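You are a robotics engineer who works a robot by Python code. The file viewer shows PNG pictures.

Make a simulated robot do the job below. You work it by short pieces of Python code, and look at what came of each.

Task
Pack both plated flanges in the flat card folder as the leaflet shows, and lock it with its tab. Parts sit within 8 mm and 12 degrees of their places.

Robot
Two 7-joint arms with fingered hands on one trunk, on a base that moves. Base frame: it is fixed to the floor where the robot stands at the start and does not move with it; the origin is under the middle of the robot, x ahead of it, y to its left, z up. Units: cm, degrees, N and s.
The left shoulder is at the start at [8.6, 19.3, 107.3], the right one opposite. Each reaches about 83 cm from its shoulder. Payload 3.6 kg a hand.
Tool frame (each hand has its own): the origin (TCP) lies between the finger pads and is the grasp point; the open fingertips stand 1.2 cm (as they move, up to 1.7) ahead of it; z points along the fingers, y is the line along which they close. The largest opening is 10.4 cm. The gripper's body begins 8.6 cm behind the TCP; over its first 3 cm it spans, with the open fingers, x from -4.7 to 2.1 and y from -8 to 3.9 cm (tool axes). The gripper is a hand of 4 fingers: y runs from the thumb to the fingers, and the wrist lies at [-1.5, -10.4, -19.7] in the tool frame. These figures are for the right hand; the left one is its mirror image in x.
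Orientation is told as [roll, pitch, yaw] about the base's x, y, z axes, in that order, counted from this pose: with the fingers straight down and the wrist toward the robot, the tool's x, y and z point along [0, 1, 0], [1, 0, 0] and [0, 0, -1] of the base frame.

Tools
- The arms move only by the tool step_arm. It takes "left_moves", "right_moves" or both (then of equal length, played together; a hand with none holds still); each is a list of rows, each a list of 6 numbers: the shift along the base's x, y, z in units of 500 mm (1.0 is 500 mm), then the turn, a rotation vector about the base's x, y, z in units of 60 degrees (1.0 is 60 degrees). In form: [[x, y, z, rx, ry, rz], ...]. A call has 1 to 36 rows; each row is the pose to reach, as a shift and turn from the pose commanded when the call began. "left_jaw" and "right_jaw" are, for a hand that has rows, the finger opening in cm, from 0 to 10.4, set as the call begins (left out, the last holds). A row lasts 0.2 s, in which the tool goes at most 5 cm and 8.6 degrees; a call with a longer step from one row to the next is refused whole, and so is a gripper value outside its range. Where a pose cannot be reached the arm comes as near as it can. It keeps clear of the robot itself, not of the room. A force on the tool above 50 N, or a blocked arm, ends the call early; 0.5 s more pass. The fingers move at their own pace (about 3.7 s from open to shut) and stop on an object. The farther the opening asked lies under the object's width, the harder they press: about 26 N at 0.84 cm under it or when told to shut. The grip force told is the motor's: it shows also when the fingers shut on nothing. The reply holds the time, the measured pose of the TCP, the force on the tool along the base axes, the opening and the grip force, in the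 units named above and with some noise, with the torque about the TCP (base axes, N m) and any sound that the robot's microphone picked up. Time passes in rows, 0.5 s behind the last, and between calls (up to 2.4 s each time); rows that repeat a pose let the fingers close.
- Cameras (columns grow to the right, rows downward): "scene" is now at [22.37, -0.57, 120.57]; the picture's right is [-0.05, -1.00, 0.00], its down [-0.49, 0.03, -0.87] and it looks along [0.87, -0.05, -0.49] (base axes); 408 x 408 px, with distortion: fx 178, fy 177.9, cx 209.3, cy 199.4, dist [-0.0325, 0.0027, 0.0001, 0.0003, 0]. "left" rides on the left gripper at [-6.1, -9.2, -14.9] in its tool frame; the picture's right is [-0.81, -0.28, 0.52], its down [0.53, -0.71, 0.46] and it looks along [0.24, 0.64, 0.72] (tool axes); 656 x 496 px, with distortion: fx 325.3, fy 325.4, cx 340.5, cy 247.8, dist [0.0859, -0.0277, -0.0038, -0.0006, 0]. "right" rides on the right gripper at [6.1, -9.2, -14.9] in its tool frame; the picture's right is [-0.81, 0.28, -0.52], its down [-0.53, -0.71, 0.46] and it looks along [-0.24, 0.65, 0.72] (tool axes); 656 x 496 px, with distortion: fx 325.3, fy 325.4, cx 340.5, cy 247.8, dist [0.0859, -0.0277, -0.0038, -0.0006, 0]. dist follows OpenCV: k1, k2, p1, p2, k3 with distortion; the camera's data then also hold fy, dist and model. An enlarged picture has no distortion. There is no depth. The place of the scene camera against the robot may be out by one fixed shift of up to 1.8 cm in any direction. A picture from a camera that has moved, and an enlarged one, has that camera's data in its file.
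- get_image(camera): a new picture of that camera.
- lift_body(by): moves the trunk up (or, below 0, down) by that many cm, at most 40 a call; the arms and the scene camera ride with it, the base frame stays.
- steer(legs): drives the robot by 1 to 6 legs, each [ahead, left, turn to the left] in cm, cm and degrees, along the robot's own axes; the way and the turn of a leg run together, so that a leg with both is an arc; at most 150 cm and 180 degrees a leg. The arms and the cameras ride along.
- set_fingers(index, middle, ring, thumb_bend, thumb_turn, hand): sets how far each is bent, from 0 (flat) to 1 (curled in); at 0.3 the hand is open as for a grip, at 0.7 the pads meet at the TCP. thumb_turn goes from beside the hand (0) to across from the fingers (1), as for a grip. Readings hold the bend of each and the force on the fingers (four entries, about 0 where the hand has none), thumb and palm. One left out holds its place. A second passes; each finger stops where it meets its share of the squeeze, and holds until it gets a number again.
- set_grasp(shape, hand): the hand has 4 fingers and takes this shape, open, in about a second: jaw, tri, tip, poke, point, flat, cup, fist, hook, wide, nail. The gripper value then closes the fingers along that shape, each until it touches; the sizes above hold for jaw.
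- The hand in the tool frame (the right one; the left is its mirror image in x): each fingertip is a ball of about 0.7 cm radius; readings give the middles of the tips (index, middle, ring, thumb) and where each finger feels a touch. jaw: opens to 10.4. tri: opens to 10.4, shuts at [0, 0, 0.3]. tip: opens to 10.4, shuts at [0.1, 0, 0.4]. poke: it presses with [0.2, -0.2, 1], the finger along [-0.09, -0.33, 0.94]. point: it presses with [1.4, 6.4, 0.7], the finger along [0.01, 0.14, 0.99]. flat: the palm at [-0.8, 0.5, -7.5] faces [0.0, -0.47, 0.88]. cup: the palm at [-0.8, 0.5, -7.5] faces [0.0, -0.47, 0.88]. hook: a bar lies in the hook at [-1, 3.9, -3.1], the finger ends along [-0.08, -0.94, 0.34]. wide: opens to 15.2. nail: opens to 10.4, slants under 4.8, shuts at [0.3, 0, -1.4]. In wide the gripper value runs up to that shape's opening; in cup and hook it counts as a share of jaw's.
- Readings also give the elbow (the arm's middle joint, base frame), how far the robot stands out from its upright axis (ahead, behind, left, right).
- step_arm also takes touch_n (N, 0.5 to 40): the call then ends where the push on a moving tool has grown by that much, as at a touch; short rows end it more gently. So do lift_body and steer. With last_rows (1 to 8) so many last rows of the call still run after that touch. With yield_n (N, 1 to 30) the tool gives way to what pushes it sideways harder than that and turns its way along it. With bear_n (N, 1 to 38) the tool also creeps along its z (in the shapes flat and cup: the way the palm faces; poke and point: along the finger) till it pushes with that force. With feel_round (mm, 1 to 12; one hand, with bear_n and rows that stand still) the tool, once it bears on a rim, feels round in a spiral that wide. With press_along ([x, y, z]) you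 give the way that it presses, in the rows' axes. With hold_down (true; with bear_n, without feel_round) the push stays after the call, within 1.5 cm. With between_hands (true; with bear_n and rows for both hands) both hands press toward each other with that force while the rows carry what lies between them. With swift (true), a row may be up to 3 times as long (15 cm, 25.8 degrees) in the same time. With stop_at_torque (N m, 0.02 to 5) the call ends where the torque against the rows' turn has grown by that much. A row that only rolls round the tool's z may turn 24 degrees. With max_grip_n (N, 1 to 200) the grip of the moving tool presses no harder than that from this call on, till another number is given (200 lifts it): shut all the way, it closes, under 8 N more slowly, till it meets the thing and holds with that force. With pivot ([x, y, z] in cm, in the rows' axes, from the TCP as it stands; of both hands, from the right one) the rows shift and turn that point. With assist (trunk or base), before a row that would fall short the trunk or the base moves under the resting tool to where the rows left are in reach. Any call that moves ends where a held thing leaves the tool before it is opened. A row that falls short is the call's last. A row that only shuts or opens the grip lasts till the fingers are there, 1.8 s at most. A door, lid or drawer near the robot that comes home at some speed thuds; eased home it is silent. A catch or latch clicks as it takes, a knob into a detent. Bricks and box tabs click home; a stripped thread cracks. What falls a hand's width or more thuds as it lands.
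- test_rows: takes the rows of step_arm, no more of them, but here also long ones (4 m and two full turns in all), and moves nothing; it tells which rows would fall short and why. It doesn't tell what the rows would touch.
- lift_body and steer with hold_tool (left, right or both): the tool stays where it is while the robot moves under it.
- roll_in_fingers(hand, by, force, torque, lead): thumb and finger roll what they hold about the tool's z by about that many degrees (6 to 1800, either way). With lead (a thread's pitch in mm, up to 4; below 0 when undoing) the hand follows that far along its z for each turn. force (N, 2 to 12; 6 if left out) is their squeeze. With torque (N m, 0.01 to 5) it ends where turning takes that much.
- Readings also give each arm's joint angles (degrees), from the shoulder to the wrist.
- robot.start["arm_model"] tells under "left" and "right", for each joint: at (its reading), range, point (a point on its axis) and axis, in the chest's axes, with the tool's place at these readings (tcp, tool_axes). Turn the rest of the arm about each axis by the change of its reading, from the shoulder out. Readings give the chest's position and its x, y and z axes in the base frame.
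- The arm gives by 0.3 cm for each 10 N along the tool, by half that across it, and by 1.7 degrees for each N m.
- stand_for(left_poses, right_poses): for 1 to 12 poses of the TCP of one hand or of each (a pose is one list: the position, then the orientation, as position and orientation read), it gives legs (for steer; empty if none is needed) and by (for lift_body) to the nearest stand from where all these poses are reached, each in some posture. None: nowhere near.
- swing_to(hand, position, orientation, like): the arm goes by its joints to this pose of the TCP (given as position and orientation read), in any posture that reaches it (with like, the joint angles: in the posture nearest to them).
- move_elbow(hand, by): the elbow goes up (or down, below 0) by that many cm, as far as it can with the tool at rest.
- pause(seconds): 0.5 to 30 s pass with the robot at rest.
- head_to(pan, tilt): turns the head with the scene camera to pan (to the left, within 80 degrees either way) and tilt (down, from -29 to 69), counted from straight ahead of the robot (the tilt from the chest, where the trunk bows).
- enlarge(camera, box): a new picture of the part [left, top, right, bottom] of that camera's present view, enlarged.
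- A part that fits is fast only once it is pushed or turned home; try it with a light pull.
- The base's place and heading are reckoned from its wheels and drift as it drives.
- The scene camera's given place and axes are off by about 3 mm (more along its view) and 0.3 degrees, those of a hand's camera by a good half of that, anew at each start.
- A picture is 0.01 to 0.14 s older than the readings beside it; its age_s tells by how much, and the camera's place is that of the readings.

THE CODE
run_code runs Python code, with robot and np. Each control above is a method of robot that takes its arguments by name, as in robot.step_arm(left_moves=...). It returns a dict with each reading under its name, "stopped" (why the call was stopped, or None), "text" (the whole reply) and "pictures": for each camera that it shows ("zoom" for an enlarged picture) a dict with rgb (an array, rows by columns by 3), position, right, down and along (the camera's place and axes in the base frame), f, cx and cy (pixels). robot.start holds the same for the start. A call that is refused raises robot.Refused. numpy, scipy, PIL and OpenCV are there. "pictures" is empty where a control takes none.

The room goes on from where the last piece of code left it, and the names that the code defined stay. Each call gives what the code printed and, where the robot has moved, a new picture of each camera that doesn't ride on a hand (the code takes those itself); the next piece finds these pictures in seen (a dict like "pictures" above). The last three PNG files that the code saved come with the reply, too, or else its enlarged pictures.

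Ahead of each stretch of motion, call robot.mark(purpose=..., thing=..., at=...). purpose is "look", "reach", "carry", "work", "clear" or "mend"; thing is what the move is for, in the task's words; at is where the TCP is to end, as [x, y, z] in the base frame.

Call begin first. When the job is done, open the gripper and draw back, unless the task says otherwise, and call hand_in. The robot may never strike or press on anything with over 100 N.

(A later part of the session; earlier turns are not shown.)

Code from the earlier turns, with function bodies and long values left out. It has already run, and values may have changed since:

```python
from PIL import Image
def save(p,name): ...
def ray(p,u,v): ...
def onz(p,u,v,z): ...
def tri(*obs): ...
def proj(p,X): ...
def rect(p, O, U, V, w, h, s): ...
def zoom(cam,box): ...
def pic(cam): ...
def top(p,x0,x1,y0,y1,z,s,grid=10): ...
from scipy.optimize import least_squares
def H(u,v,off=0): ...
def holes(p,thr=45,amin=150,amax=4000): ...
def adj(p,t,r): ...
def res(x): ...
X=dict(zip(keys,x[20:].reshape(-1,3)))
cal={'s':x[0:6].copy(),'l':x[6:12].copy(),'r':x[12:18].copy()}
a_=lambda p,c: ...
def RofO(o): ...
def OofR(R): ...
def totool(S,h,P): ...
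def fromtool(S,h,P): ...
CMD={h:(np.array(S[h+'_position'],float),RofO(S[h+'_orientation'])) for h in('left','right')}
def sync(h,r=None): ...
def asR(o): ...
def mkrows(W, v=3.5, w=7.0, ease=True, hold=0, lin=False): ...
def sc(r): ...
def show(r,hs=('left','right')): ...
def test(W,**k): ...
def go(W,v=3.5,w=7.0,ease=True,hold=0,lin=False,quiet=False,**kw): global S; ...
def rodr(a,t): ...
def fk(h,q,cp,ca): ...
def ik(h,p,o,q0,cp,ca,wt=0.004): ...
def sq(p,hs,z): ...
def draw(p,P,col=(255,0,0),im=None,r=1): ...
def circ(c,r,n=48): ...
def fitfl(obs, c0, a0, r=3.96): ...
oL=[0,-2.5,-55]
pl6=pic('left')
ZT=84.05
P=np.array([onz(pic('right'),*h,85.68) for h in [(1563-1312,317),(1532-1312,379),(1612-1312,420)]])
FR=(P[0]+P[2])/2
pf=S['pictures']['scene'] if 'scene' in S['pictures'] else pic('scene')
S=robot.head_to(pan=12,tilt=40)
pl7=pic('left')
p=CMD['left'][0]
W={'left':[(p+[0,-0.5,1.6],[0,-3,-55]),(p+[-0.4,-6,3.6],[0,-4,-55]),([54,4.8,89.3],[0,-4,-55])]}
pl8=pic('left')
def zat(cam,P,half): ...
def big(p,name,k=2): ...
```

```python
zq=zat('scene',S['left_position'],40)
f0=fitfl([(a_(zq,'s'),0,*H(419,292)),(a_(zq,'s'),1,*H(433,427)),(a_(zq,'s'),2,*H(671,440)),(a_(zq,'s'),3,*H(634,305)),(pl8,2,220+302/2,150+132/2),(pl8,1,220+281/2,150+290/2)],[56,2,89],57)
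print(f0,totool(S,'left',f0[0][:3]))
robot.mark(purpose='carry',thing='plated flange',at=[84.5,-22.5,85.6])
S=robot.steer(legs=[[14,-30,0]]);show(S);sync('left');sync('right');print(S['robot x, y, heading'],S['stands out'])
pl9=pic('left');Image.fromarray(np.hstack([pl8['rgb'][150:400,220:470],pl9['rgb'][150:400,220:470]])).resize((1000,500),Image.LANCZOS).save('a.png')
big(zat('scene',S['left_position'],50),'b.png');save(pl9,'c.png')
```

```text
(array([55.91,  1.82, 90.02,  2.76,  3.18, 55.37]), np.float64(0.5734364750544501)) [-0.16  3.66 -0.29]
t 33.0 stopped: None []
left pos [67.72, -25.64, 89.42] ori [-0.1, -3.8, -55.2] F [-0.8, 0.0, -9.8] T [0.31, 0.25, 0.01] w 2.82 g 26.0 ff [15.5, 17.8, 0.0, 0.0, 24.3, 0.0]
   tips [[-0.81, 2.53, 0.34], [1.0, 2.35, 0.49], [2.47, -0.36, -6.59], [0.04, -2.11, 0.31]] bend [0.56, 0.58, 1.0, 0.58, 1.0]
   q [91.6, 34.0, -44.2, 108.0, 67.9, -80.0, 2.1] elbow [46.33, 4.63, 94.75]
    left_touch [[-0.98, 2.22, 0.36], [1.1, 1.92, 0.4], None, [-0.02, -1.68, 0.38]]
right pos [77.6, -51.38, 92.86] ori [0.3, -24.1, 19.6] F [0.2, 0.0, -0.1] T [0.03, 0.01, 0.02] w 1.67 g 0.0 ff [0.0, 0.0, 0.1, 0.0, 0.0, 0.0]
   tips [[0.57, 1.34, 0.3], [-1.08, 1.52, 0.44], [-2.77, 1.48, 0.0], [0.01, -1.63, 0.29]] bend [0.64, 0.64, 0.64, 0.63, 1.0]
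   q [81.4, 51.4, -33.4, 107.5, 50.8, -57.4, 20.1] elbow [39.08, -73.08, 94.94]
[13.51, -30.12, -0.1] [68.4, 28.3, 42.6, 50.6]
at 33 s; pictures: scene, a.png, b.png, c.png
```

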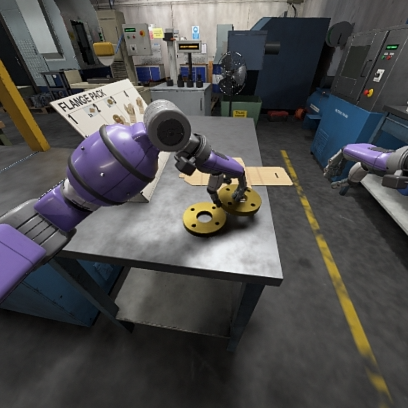

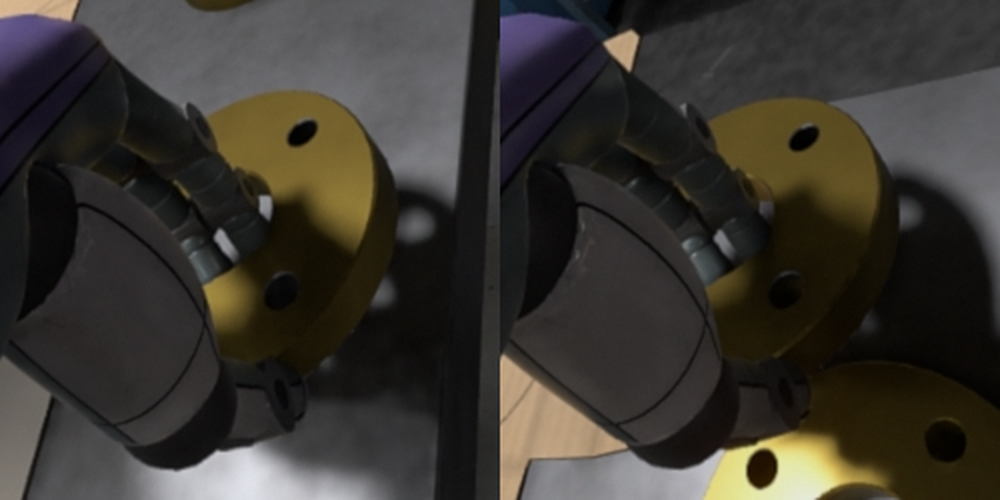

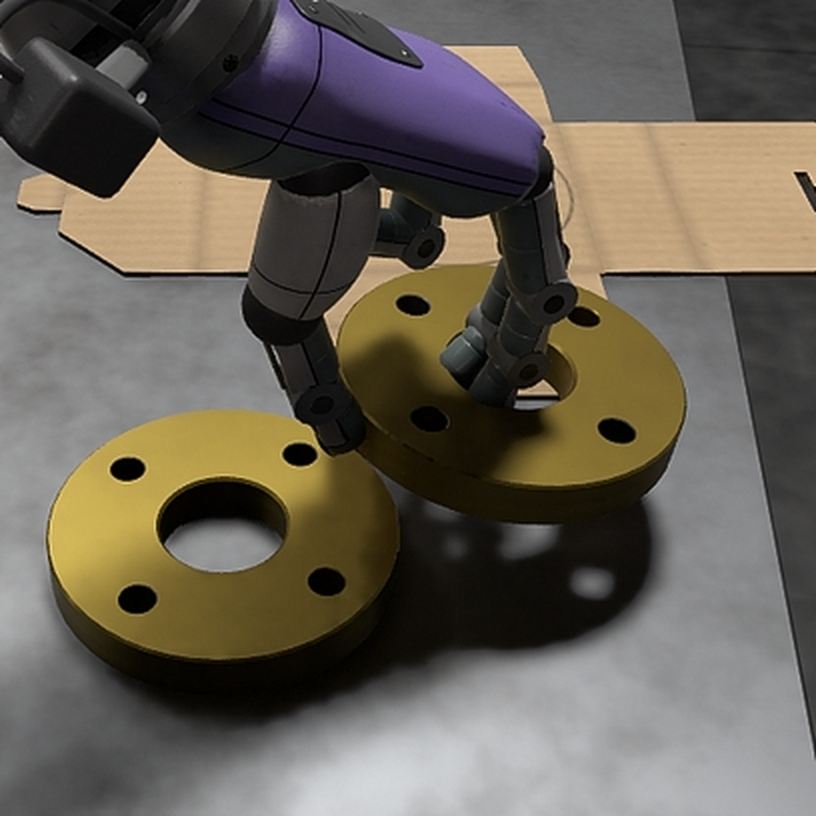

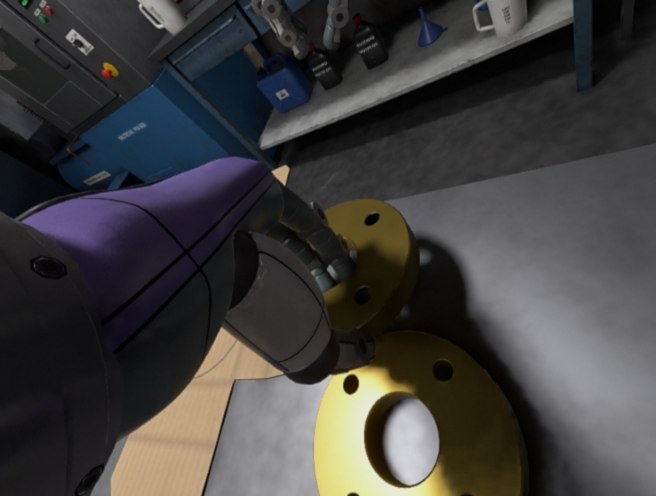

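```python
zl1=zoom('scene',[50,78,150,178]);pr7=pic('right')
A=X['leafA']+[0,0,-0.3];Cc=X['leafC']+[0,0,-0.4];Vl=(Cc-A)/np.linalg.norm(Cc-A);Ul=np.array([np.cos(np.radians(11.4)),np.sin(np.radians(11.4)),0])
zl2=zoom('scene',[85,90,140,145])
Image.fromarray(rect(a_(zl2,'s'),A-2*Ul-2*Vl,Ul,Vl,44,20,30)).save('a.png');save(pr7,'b.png')
zq=zat('scene',S['left_position'],50);zq2=zoom('scene',[180,140,300,260])
ZC=84.37;ZF=85.68
Image.fromarray(top(a_(zq2,'s'),55,106,-48,-2,ZC,18,5)).save('c.png')
f0=fitfl([(a_(zq,'s'),0,*H(413,305)),(a_(zq,'s'),1,*H(429,418)),(a_(zq,'s'),2,*H(617,430)),(a_(zq,'s'),3,*H(583,316)),(pl9,2,372,218.5),(pl9,1,362.5,295)],[70,-28,89],57)
print(f0,totool(S,'left',f0[0][:3]))
print(fitfl([(a_(zq,'s'),0,*H(127,468)),(a_(zq,'s'),1,*H(137,598)),(a_(zq,'s'),2,*H(327,581)),(a_(zq,'s'),3,*H(300,454)),(pl9,3,351,384),(pl9,2,443,370.5)],[65,-20,86],63))
print(fitfl([(a_(zq,'s'),0,*H(127,468)),(a_(zq,'s'),1,*H(137,598)),(a_(zq,'s'),2,*H(327,581)),(a_(zq,'s'),3,*H(300,454))],[65,-20,86],63))
print(onz(pl9,235,379,ZC),X['inN'],onz(pl9,289,165,ZC))
```

```text
(array([ 69.75, -28.59,  89.81,   4.93,   0.83,  56.54]), np.float64(0.86366520987184)) [-0.02  3.6  -0.15]
(array([ 64.85, -20.53,  86.2 ,   0.51,   0.6 ,  63.16]), np.float64(1.1568096122548468))
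(array([ 64.94, -20.54,  86.15,   0.31,   0.35,  63.5 ]), np.float64(0.03929020454495458))
[ 80.66 -20.81  84.37] [ 80.41 -20.27  84.78] [ 86.16 -45.79  84.37]
at 33 s; pictures: a.png, b.png, c.png
```

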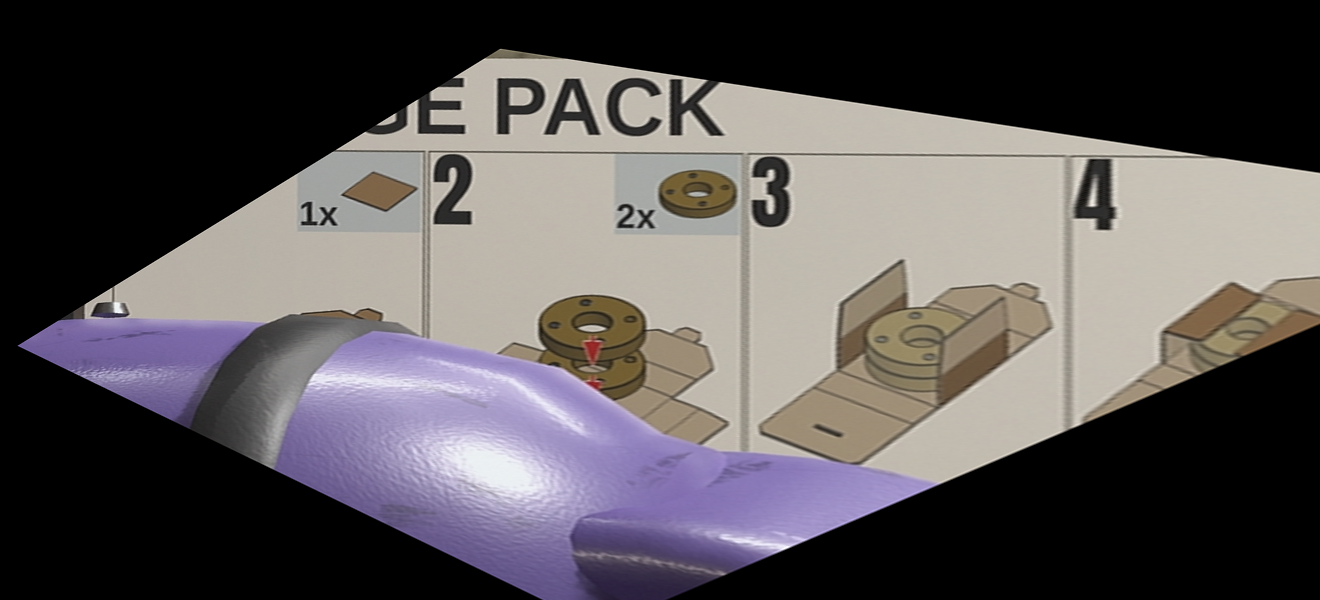

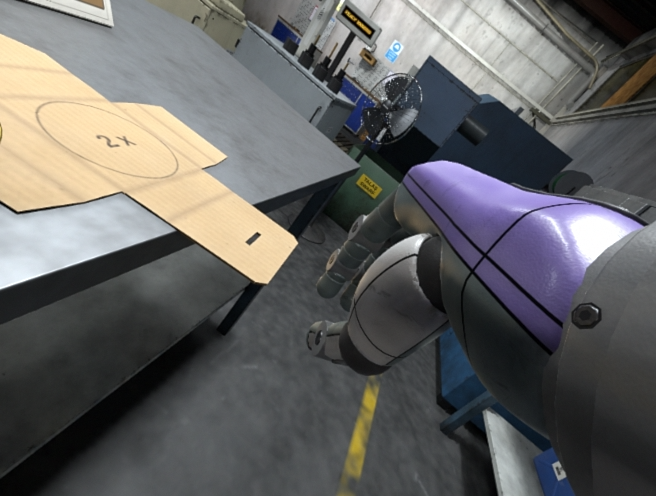

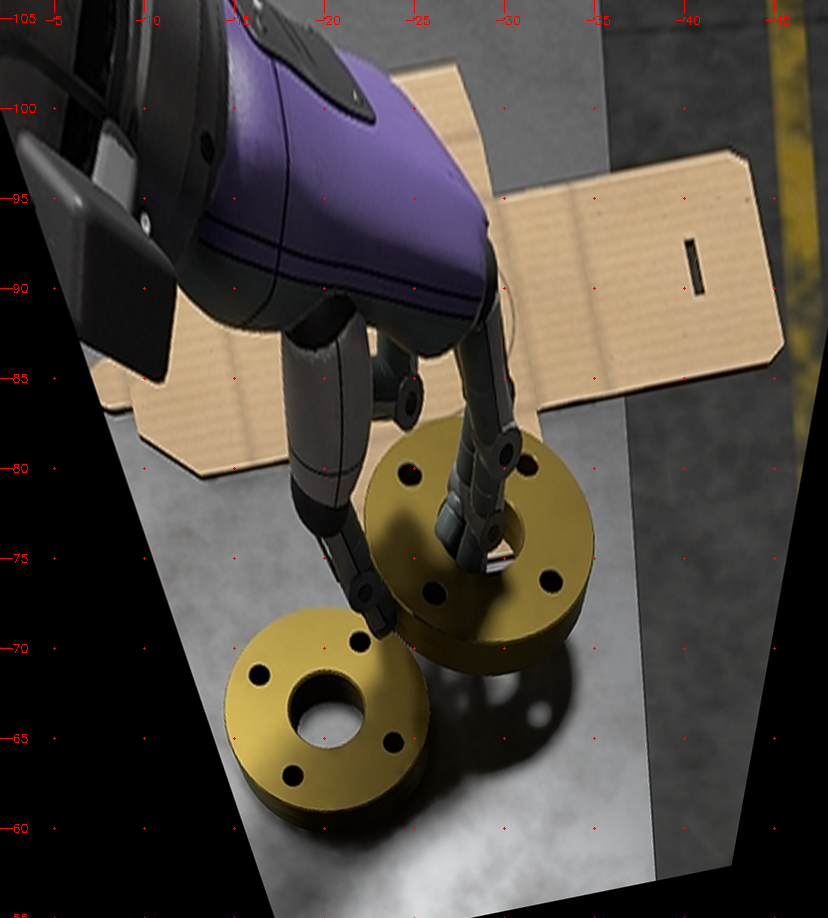

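```python
C0=np.array([87.5,-25.15,ZC])
oL=[0,-6,-53]
g=C0-RofO([0,0,oL[2]])@[-0.05,3.6,0];g[2]=86.7
W={'left':[([79,-23.5,89],[0,-5,-54]),(g,oL)]}
if test(W,v=2.8):
    go(W,v=2.8)
    pl9=pic('left');zq=zat('scene',C0,34);zr=zoom('right',[0,50,240,232]);zl=zoom('left',[270,160,500,334])
    big(zq,'a.png');Image.fromarray(np.hstack([zr['rgb'],zl['rgb']])).save('b.png')
```

```text
7 rows: every row is in reach
left fingertips at the last pose, as now bent (base frame): [[86.2, -24.6, 86.7], [87.5, -23.4, 86.5], [86.6, -19.8, 93.3], [84.0, -20.5, 86.3]]
t 35.5 stopped: None []
left pos [85.43, -22.17, 86.89] ori [-0.1, -6.0, -53.2] F [0.1, 0.4, -9.7] T [0.26, 0.2, 0.02] w 2.83 g 26.1 ff [17.9, 21.1, 0.1, 0.1, 25.8, 0.0]
   tips [[-0.76, 2.46, 0.36], [1.05, 2.23, 0.39], [2.47, -0.36, -6.59], [-0.05, -2.17, 0.3]] bend [0.56, 0.58, 1.0, 0.58, 1.0]
   q [104.8, 16.8, -43.0, 50.4, 71.7, -70.0, -34.4] elbow [51.82, -3.64, 99.28]
    left_touch [[-1.13, 2.12, 0.36], [1.25, 1.89, 0.43], None, [-0.05, -1.8, 0.28]]
    left joints allow a turn about the tool's z of [20.0, -120.0]
at 36 s; pictures: scene, a.png, b.png
```

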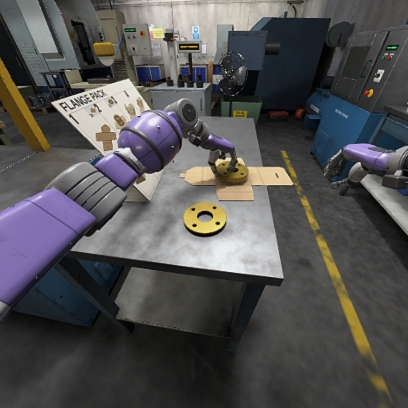

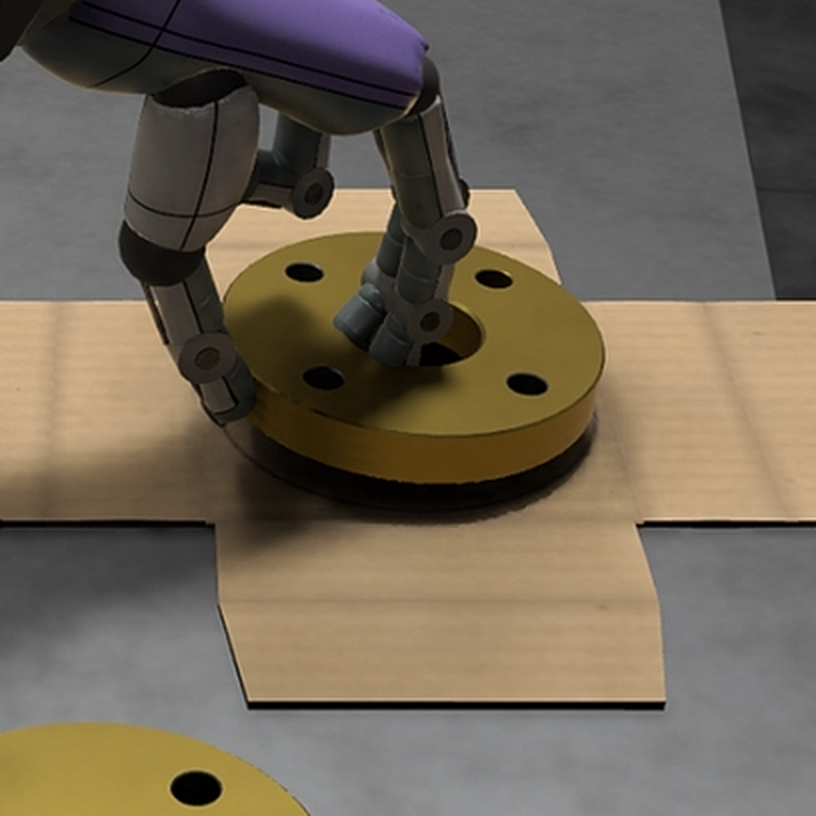

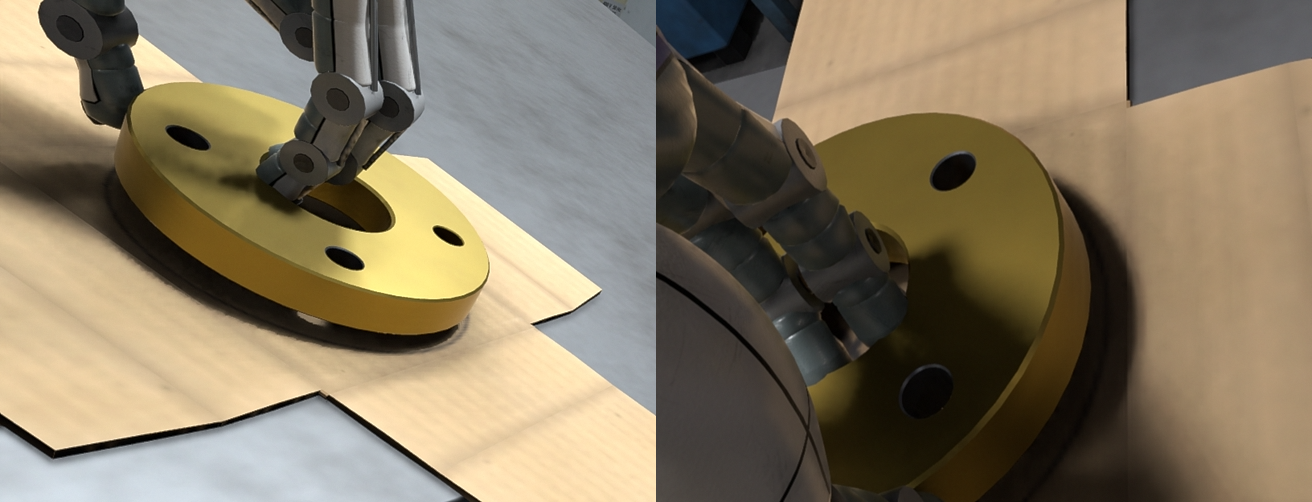

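```python
def FW(u,v,w=0.0,C=None,th_=None):
    C=C0 if C is None else C;t=np.radians(TH if th_ is None else th_)
    return np.array([C[0]+u*np.cos(t)-v*np.sin(t),C[1]+u*np.sin(t)+v*np.cos(t),ZT+w])
def WF(P):
    t=np.radians(TH);d=np.array(P,float)-[C0[0],C0[1],ZT]
    return np.stack([d[...,0]*np.cos(t)+d[...,1]*np.sin(t),-d[...,0]*np.sin(t)+d[...,1]*np.cos(t),d[...,2]],-1)
TH=11.4
def regcam(p,obs,st=1.0,sr=0.3):
    # adjust camera so that folder points fit
    def f(x):
        q=adj(p,x[:3],x[3:]);return np.r_[np.concatenate([proj(q,FW(*m))[0]-uv for m,uv in obs]),x[:3]/st,x[3:]/sr]
    s=least_squares(f,np.zeros(6));print('reg',s.x,np.abs(s.fun[:-6]).max());return adj(p,s.x[:3],s.x[3:]),s.x
qs,xs=regcam(zq,[((-13.5,5.05,.32),H(249,701)),((-13.5,-5.05,.32),H(665,701)),((-5.9,-5.65,.32),H(638,521)),((-5.9,5.65,.32),H(215,522)),((13.5,-5.05,.32),H(515,190))])
qr,xr=regcam(zr,[((-13.5,-5.05,.32),(54,451)),((-5.9,-5.65,.32),(320,391)),((13.5,-5.05,.32),(601,290)),((5.9,-5.65,.32),(532,323)),((13.5,5.05,.32),(428,158))],0.5)
f0=fitfl([(qs,0,*H(304,271)),(qs,1,*H(323,378)),(qs,2,*H(527,384)),(qs,3,*H(494,278)),(qr,1,187,137),(qr,2,345,258),(qr,3,448,236)],[87,-25,87],57)
print(f0,WF(f0[0][:3]),totool(S,'left',f0[0][:3]))
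```

```text
reg [-0.94  0.02 -1.09  0.13 -0.16 -0.09] 1.496871612716859
reg [-0.17  0.05  0.29 -0.22  0.11  0.08] 2.172635060224934
(array([ 87.44, -25.16,  86.96,   3.66,  -0.7 ,  58.65]), np.float64(0.839969976920429)) [-0.06  0.    2.91] [-0.18  3.58  0.31]
at 36 s; pictures: none, as the robot has not moved
```

```python
go({'left':[(CMD['left'][0]+[0.05,-0.08,-1.35],oL)]},v=0.35,ease=False,touch_n=11)
zr=zoom('right',[0,50,240,232]);save(zr,'a.png')
```

```text
t 36.6 stopped: None []
left pos [85.25, -22.27, 85.71] ori [-0.2, -6.4, -53.2] F [0.2, 2.0, -4.3] T [0.14, 0.25, 0.05] w 2.87 g 25.9 ff [18.5, 19.5, 0.1, 0.1, 28.8, 0.1]
   tips [[-0.79, 2.27, 0.43], [1.05, 2.23, 0.39], [2.47, -0.36, -6.59], [-0.05, -2.29, 0.37]] bend [0.57, 0.59, 1.0, 0.58, 1.0]
   q [103.4, 16.8, -42.8, 50.6, 71.5, -68.9, -34.8] elbow [51.63, -3.85, 98.56]
    left_touch [[-1.14, 2.04, 0.42], [1.21, 1.85, 0.33], None, [-0.04, -1.93, 0.41]]
    left joints allow a turn about the tool's z of [20.0, -120.0]
at 37 s; pictures: scene, a.png
```

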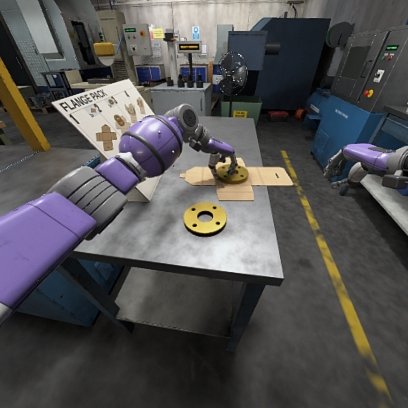

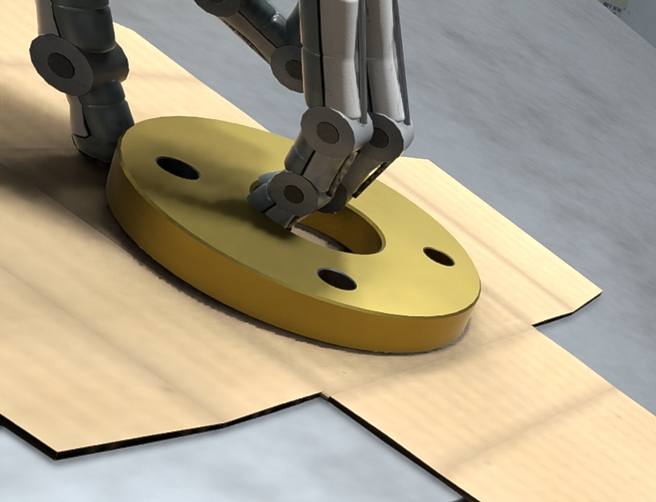

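```python
robot.mark(purpose='clear',thing='plated flange',at=[85.3,-22.3,89.5])
go({'left':[(CMD['left'][0]+[0.05,0,-0.15],oL)]},hold=3,left_jaw=5.3)
zq=zat('scene',C0,34);zr=zoom('right',[0,50,240,232]);big(zq,'a.png');save(zr,'b.png')
```

```text
t 37.9 stopped: None []
left pos [85.36, -22.57, 85.8] ori [0.2, -6.1, -53.3] F [2.5, -1.5, 4.5] T [0.09, 0.05, 0.02] w 5.34 g 0.1 ff [0.0, 0.0, 0.0, 0.0, 4.9, 0.1]
   tips [[-0.84, 3.71, 0.49], [0.94, 3.37, 0.46], [2.51, -0.84, -5.81], [-0.03, -3.29, 0.22]] bend [0.47, 0.49, 0.97, 0.5, 1.0]
   q [103.7, 16.4, -43.0, 50.1, 71.2, -68.8, -34.9] elbow [52.07, -3.86, 98.68]
    left_mean force [1.32, -0.57, 3.97]
    left_touch [None, None, None, [-0.14, -3.75, 1.13]]
    left joints allow a turn about the tool's z of [20.0, -120.0]
at 38 s; pictures: scene, a.png, b.png
```

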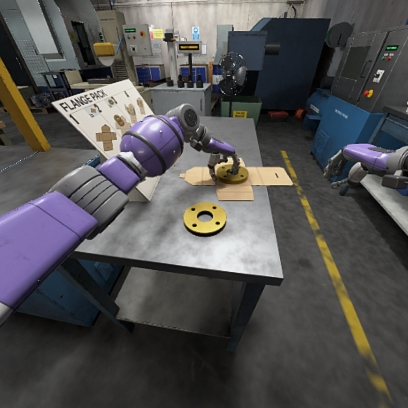

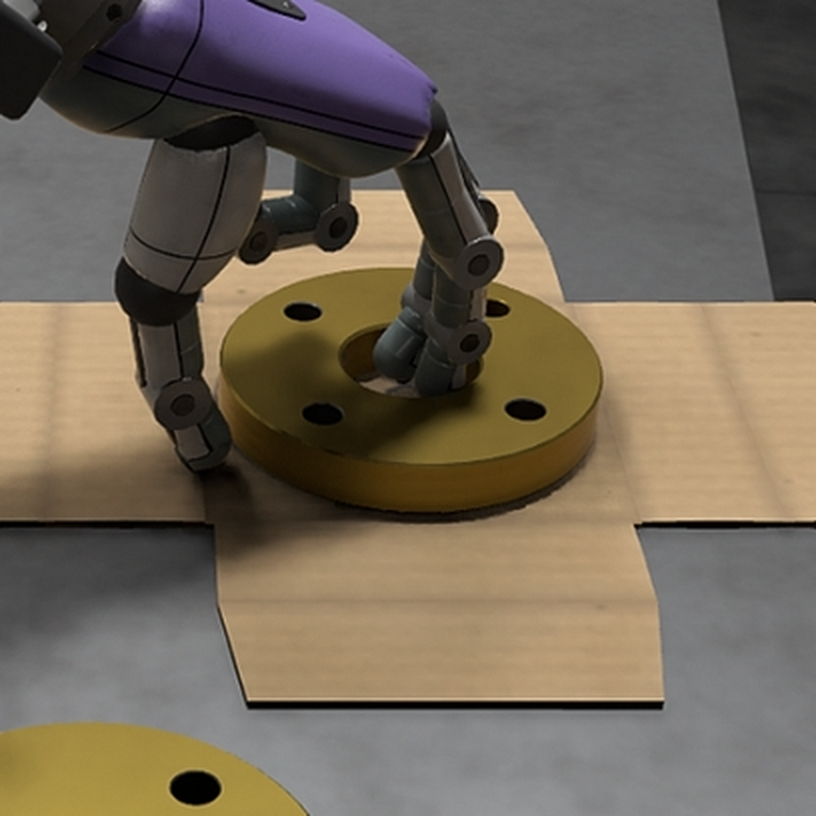

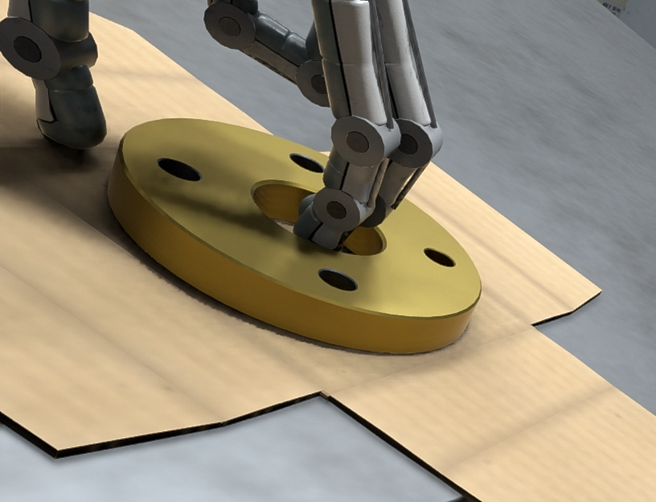

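```python
qs,xs=regcam(zq,[((-13.5,5.05,.32),H(247,701)),((-13.5,-5.05,.32),H(663,701)),((-5.9,-5.65,.32),H(636,521)),((-5.9,5.65,.32),H(214,522)),((13.5,-5.05,.32),H(513,191))])
qr,xr=regcam(zr,[((-13.5,-5.05,.32),(56,452)),((-5.9,-5.65,.32),(321,392)),((13.5,-5.05,.32),(601,291)),((5.9,-5.65,.32),(533,324))],0.5)
f0=fitfl([(qs,0,*H(303,311)),(qs,1,*H(322,413)),(qs,2,*H(525,409)),(qr,1,180,168),(qr,2,339,280),(qr,3,439,257)],[87,-25,87],57)
print(f0,WF(f0[0][:3]))
cal['s']=xs.copy()
z5=zat('scene',[65,-20.5,85.7],30);hs=[c for c,a in holes(z5,40,200,1500)];print(hs)
FR=np.mean([onz(a_(z5,'s'),*h,ZF) for h in hs],0);print(FR)
if len(hs)!=4: FR=np.array([64.9,-20.6,ZF])
oL=[0,-2.5,-48]
gL=FR-RofO([0,0,-48])@[0,3.45,0];gL[2]=87.8
p=CMD['left'][0]
W={'left':[(p+[0,0,2.6],[0,-5,-53]),(p+[-3,0.6,4.4],[0,-4,-52]),(gL+[3,-0.5,1.6],oL),(gL,oL)]}
robot.mark(purpose='reach',thing='plated flange',at=[gL[0],gL[1],85.2])
if test(W,v=2.2):
    go(W,v=2.2)
    pl5=pic('left');Image.fromarray(draw(pl5,np.vstack([circ(FR,5.37),circ(FR,2.05,16)]))[150:420,200:500]).resize((900,810),Image.LANCZOS).save('a.png');print(totool(S,'left',FR))
```

```text
reg [-0.91  0.02 -1.11  0.12 -0.16 -0.1 ] 1.4954110537255474
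reg [-0.06  0.01  0.14 -0.03  0.15  0.05] 2.7570923331675203
(array([ 87.38, -25.22,  86.  ,   0.55,   0.38,  59.13]), np.float64(0.9502768198910019)) [-0.13 -0.05  1.95]
[[355.1, 99.5], [273.8, 146.7], [130.4, 158.4], [296.5, 252.5], [139.0, 266.8]]
[ 66.43 -21.53  85.68]
13 rows: every row is in reach
left fingertips at the last pose, as now bent (base frame): [[64.3, -21.3, 87.7], [65.5, -19.9, 87.6], [63.7, -15.6, 93.7], [60.3, -15.5, 87.5]]
t 41.7 stopped: None []
left pos [62.42, -18.0, 87.79] ori [0.0, -2.7, -48.1] F [-0.2, 0.4, -0.4] T [-0.01, -0.02, 0.0] w 5.38 g 0.1 ff [0.1, 0.0, 0.0, 0.0, 0.0, 0.1]
   tips [[-0.95, 3.41, 0.39], [0.94, 3.37, 0.46], [2.55, -0.66, -5.63], [-0.06, -3.46, 0.24]] bend [0.49, 0.49, 0.95, 0.48, 1.0]
   q [81.6, 50.2, -38.2, 123.1, 69.3, -77.8, 8.8] elbow [39.48, 11.93, 94.75]
    left joints allow a turn about the tool's z of [190.0, -140.0]
[0.11 3.49 2.28]
at 42 s; pictures: scene, a.png
```

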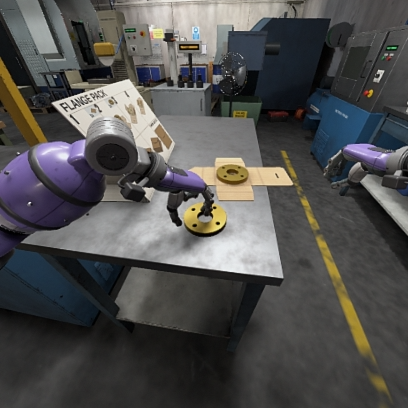

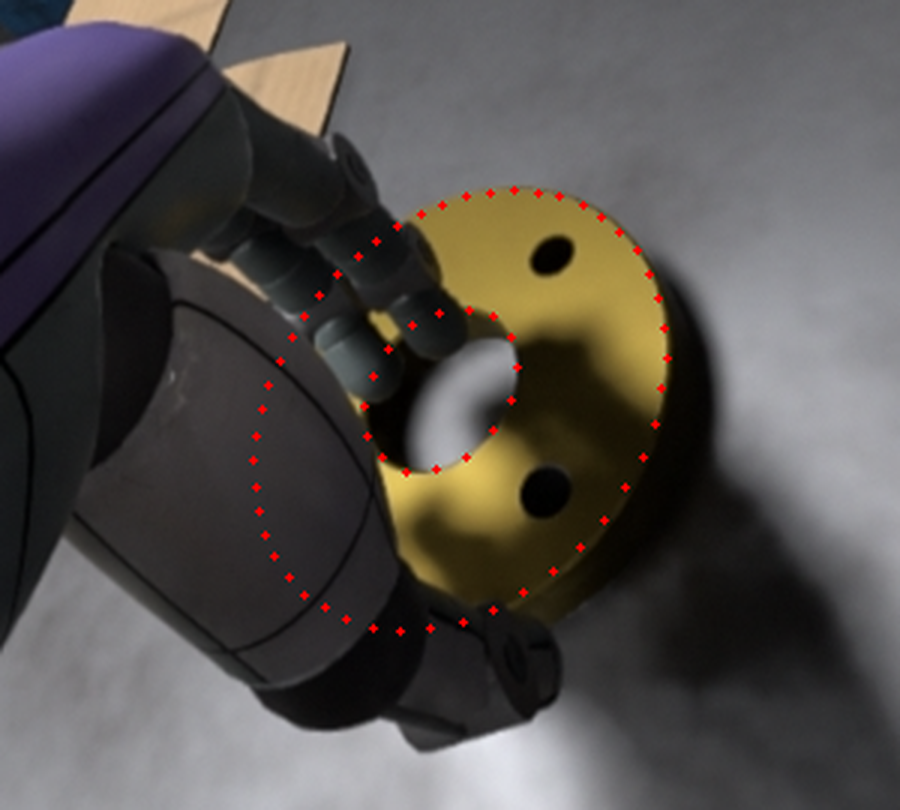

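```python
oL=[0,-1,-48]
g=gL+[0.05,-0.03,0];g[2]=85.02
go({'left':[(g,oL)]},v=0.5,ease=False,touch_n=4)
if S['left_position'][2]<85.5:
    go({'left':[(CMD['left'][0],oL)]},hold=0,left_jaw=0.0)
    if S['left_grip_force']>20:
        robot.mark(purpose='carry',thing='plated flange',at=[85.3,-22.3,87.1])
        p=CMD['left'][0];oL=[0,-5,-53]
        g=C0-RofO([0,0,oL[2]])@[-0.1,3.6,0];g[2]=88.4
        W={'left':[(p+[0.3,0,1.6],[0,-2,-48]),(p+[6,-1.2,3.9],[0,-4.5,-49.5]),(g+[-5,0.8,0.6],oL),(g,oL)]}
        go(W,v=2.3)
        zq=zat('scene',C0,34);zr=zoom('right',[0,40,240,222]);big(zq,'a.png');save(zr,'b.png')
```

```text
t 43.7 stopped: stopped in row 6 (left hand): the force on the tool changed by as much as was asked; the commanded pose now lies on the row's line, as far along as the tool got []
left pos [62.49, -18.03, 85.36] ori [0.2, -1.2, -48.0] F [0.9, 0.8, 0.5] T [-0.04, 0.02, -0.01] w 5.37 g 0.1 ff [0.0, 0.0, 0.0, 0.0, 0.5, 0.0]
   tips [[-0.95, 3.41, 0.39], [0.94, 3.37, 0.46], [2.55, -0.66, -5.63], [-0.03, -3.38, 0.36]] bend [0.49, 0.49, 0.95, 0.51, 1.0]
   q [79.3, 49.7, -39.9, 122.3, 66.5, -76.5, 8.0] elbow [39.28, 11.96, 93.58]
    left_touch [None, None, None, [-0.44, -3.89, 1.14]]
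    left joints allow a turn about the tool's z of [190.0, -140.0]
    stopped in row 6 (left hand) the force on the tool changed by as much as was asked; the commanded pose now lies on the row's line, as far along as the tool got
t 44.3 stopped: None []
left pos [62.5, -18.04, 85.37] ori [-0.2, -1.0, -47.8] F [1.7, 0.4, 0.7] T [0.01, 0.0, 0.0] w 4.33 g 0.1 ff [1.0, 0.0, 0.0, 0.1, 0.0, 0.0]
   tips [[-0.88, 2.91, 0.45], [0.89, 2.69, 0.38], [2.55, -0.66, -5.63], [0.0, -3.02, 0.3]] bend [0.53, 0.54, 0.95, 0.52, 1.0]
   q [79.5, 49.6, -39.9, 121.9, 67.0, -76.7, 7.9] elbow [39.53, 11.74, 93.69]
    left_touch [[-1.41, 2.58, 0.39], None, None, None]
    left joints allow a turn about the tool's z of [190.0, -140.0]
at 45 s; pictures: scene
```

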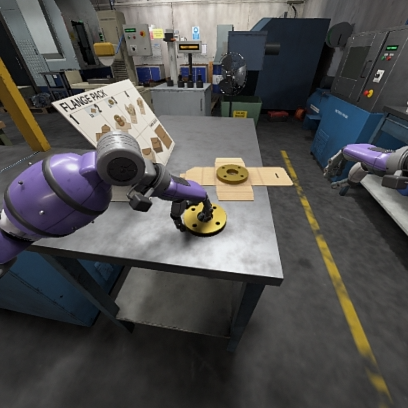

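```python
go({'left':[(CMD['left'][0]+[0.05,0,-0.25],[0,-0.3,-48])]},hold=3,left_jaw=0.0)
if S['left_grip_force']>20:
    robot.mark(purpose='carry',thing='plated flange',at=[85.3,-22.3,87.1])
    p=CMD['left'][0];oL=[0,-4.5,-53]
    g=C0-RofO([0,0,oL[2]])@[-0.1,3.6,0];g[2]=88.4
    W={'left':[(p+[0.3,0,1.6],[0,-1.5,-48]),(p+[6,-1.2,3.9],[0,-4,-49.5]),(g+[-5,0.8,0.6],oL),(g,oL)]}
    go(W,v=2.3)
    zq=zat('scene',C0,34);zr=zoom('right',[0,40,240,222]);big(zq,'a.png');save(zr,'b.png')
```

```text
t 45.6 stopped: None []
left pos [62.59, -17.85, 85.29] ori [-0.2, -0.2, -48.0] F [-1.0, 0.4, 3.9] T [-0.02, -0.09, 0.01] w 2.88 g 25.7 ff [8.3, 16.0, 0.0, 0.0, 25.6, 0.1]
   tips [[-0.73, 2.44, 0.3], [0.68, 2.04, 0.39], [2.52, -0.7, -6.13], [-0.1, -2.27, 0.34]] bend [0.58, 0.59, 0.99, 0.58, 1.0]
   q [80.0, 49.2, -40.3, 121.1, 67.2, -77.5, 7.6] elbow [39.72, 11.68, 93.72]
    left_mean force [-0.96, -0.29, 3.2]
    left_touch [[-1.0, 1.98, 0.22], [0.78, 1.67, 0.4], None, [-0.06, -1.84, 0.32]]
    left joints allow a turn about the tool's z of [190.0, -140.0]
t 49.0 stopped: None []
left pos [85.61, -22.0, 88.33] ori [-0.1, -4.6, -53.1] F [-0.1, 0.5, -8.9] T [0.26, 0.22, 0.0] w 2.75 g 25.9 ff [14.1, 18.1, 0.1, 0.1, 24.1, 0.2]
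   tips [[-0.74, 2.53, 0.38], [0.93, 2.27, 0.59], [2.5, -0.46, -6.56], [0.03, -2.07, 0.24]] bend [0.56, 0.57, 1.0, 0.58, 1.0]
   q [107.5, 15.6, -43.3, 47.6, 71.4, -72.2, -34.4] elbow [52.2, -4.29, 100.62]
    left_touch [[-0.9, 2.1, 0.43], [1.07, 1.88, 0.46], None, [-0.09, -1.77, 0.29]]
    left joints allow a turn about the tool's z of [10.0, -120.0]
at 49 s; pictures: scene, a.png, b.png
```

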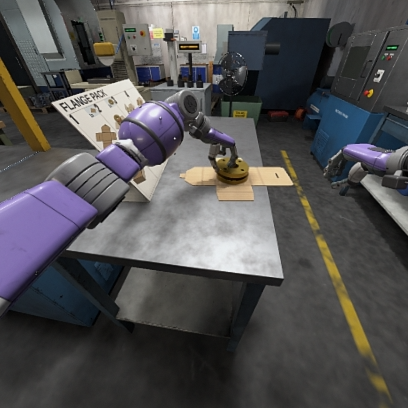

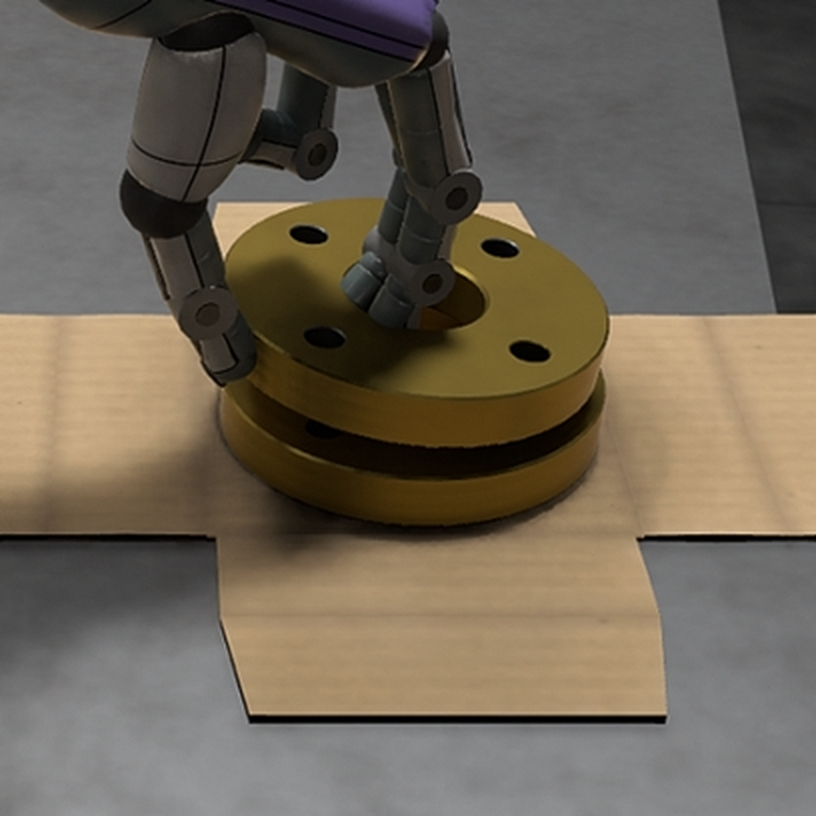

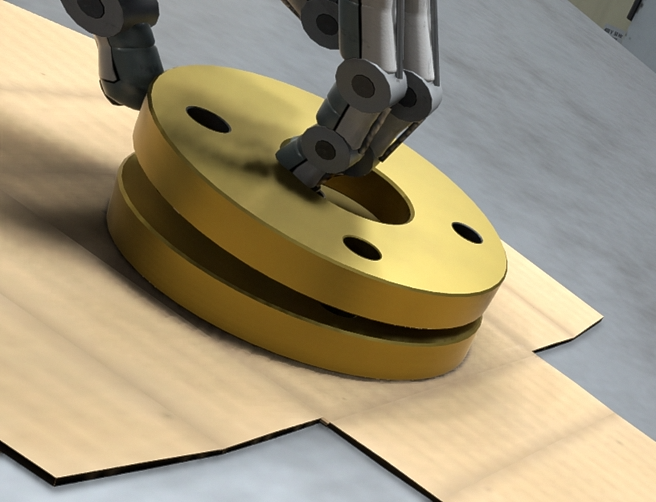

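```python
qs,xs=regcam(zq,[((-13.5,5.05,.32),H(250,715)),((-13.5,-5.05,.32),H(667,715)),((-5.9,-5.65,.32),H(639,535)),((-5.9,5.65,.32),H(216,536))])
qr,xr=regcam(zr,[((-13.5,-5.05,.32),(56,479)),((-5.9,-5.65,.32),(321,419)),((13.5,-5.05,.32),(603,317)),((5.9,-5.65,.32),(534,351))],0.5)
f0=fitfl([(qs,0,*H(309,234)),(qs,1,*H(325,337)),(qs,2,*H(530,351)),(qs,3,*H(500,247)),(qr,1,208,119),(qr,2,362,248),(qr,3,467,233)],[87,-25,87],57)
print(f0,WF(f0[0][:3]))
e=np.array([87.43,-25.2])-f0[0][:2]-np.radians([-f0[0][4],f0[0][3]])*1.6*0.5;print(e)
if np.abs(e).max()<0.6:
    oL=[-1,-6,-53]
    go({'left':[(CMD['left'][0]+[e[0],e[1],-0.3],[-1,-6,-53]),(CMD['left'][0]+[e[0]+0.05,e[1],-1.45],oL)]},v=0.3,ease=False,touch_n=12)
    zr=zoom('right',[0,40,240,222]);save(zr,'b.png');zq=zat('scene',C0,34);big(zq,'a.png')
```

```text
reg [-0.76 -0.06 -1.13  0.17 -0.1   0.01] 1.0532924615582147
reg [-0.07 -0.16  0.23 -0.06  0.16  0.15] 2.5841570159821003
(array([ 87.65, -25.08,  88.42,   5.37,  -0.01,  57.61]), np.float64(1.1499955285879082)) [0.16 0.04 4.37]
[-0.22 -0.19]
t 50.5 stopped: None []
left pos [85.36, -22.39, 87.26] ori [-1.1, -6.4, -53.2] F [-1.3, -1.1, -3.7] T [0.12, 0.19, -0.09] w 2.82 g 26.1 ff [15.1, 21.9, 0.0, 0.1, 25.5, 0.0]
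   tips [[-0.8, 2.3, 0.35], [0.93, 2.23, 0.55], [2.5, -0.46, -6.56], [0.19, -2.16, 0.2]] bend [0.58, 0.58, 1.0, 0.58, 1.0]
   q [105.0, 16.3, -42.1, 49.4, 72.1, -70.5, -34.7] elbow [52.11, -4.1, 99.18]
    left_touch [[-1.08, 1.98, 0.33], [1.05, 1.97, 0.47], None, [0.14, -1.85, 0.28]]
    left joints allow a turn about the tool's z of [10.0, -120.0]
at 51 s; pictures: scene, b.png, a.png
```

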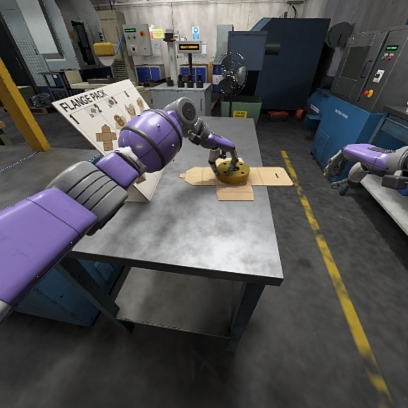

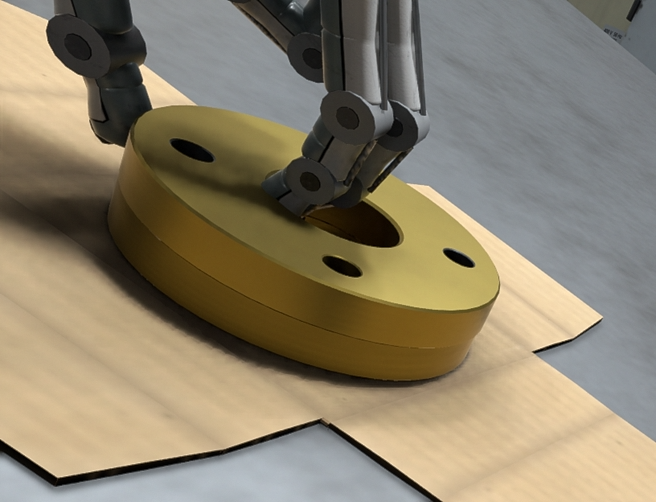

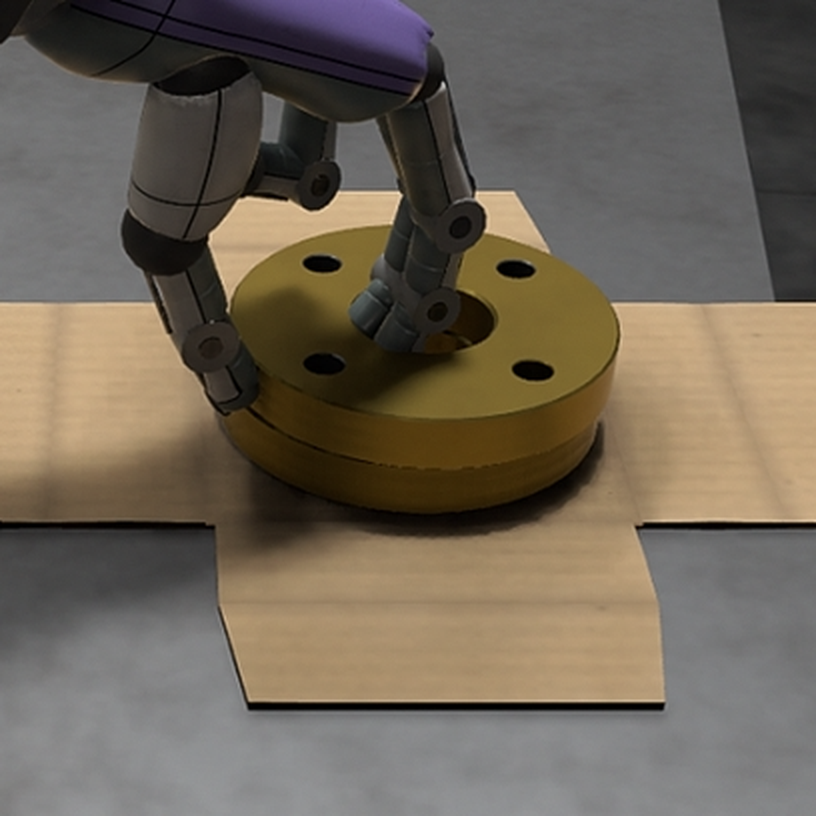

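```python
qs,xs=regcam(zq,[((-13.5,5.05,.32),H(249,702)),((-13.5,-5.05,.32),H(664,702)),((-5.9,-5.65,.32),H(637,522)),((-5.9,5.65,.32),H(215,523)),((13.5,-5.05,.32),H(514,192))])
qr=adj(zr,xr[:3],xr[3:])
f0=fitfl([(qs,0,*H(322,263)),(qs,1,*H(325,363)),(qs,2,*H(533,370)),(qs,3,*H(516,268)),(qr,1,192,150),(qr,2,342,267),(qr,3,459,258)],[87,-25,87],57)
print(f0,WF(f0[0][:3]))
```

```text
reg [-0.95  0.03 -1.08  0.13 -0.16 -0.11] 1.4905893042459866
(array([ 87.13, -25.47,  87.69,   0.29,   0.29,  53.59]), np.float64(1.8351848245415)) [-0.43 -0.24  3.64]
at 51 s; pictures: none, as the robot has not moved
```

```python
p=CMD['left'][0]
go({'left':[(p+[0.25,0.25,0.15],[-1,-6,-52]),(p+[0.3,0.3,-0.1],[-1,-6,-52])]},v=0.15,ease=False)
zr=zoom('right',[0,40,240,222]);save(zr,'b.png');zq=zat('scene',C0,34);big(zq,'a.png')
```

```text
t 51.8 stopped: None []
left pos [85.51, -22.14, 87.3] ori [-1.3, -6.3, -52.2] F [-2.4, -0.1, 0.2] T [0.08, 0.15, -0.11] w 2.84 g 26.4 ff [14.8, 22.0, 0.0, 0.0, 25.4, 0.0]
   tips [[-0.8, 2.3, 0.35], [0.93, 2.23, 0.55], [2.5, -0.46, -6.56], [0.13, -2.33, 0.22]] bend [0.58, 0.58, 1.0, 0.58, 1.0]
   q [105.3, 16.2, -42.1, 48.5, 71.8, -70.3, -34.3] elbow [52.02, -4.23, 99.57]
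    left_touch [[-1.03, 1.98, 0.31], [1.11, 1.87, 0.55], None, [0.11, -1.77, 0.24]]
    left joints allow a turn about the tool's z of [10.0, -120.0]
at 52 s; pictures: scene, b.png, a.png
```

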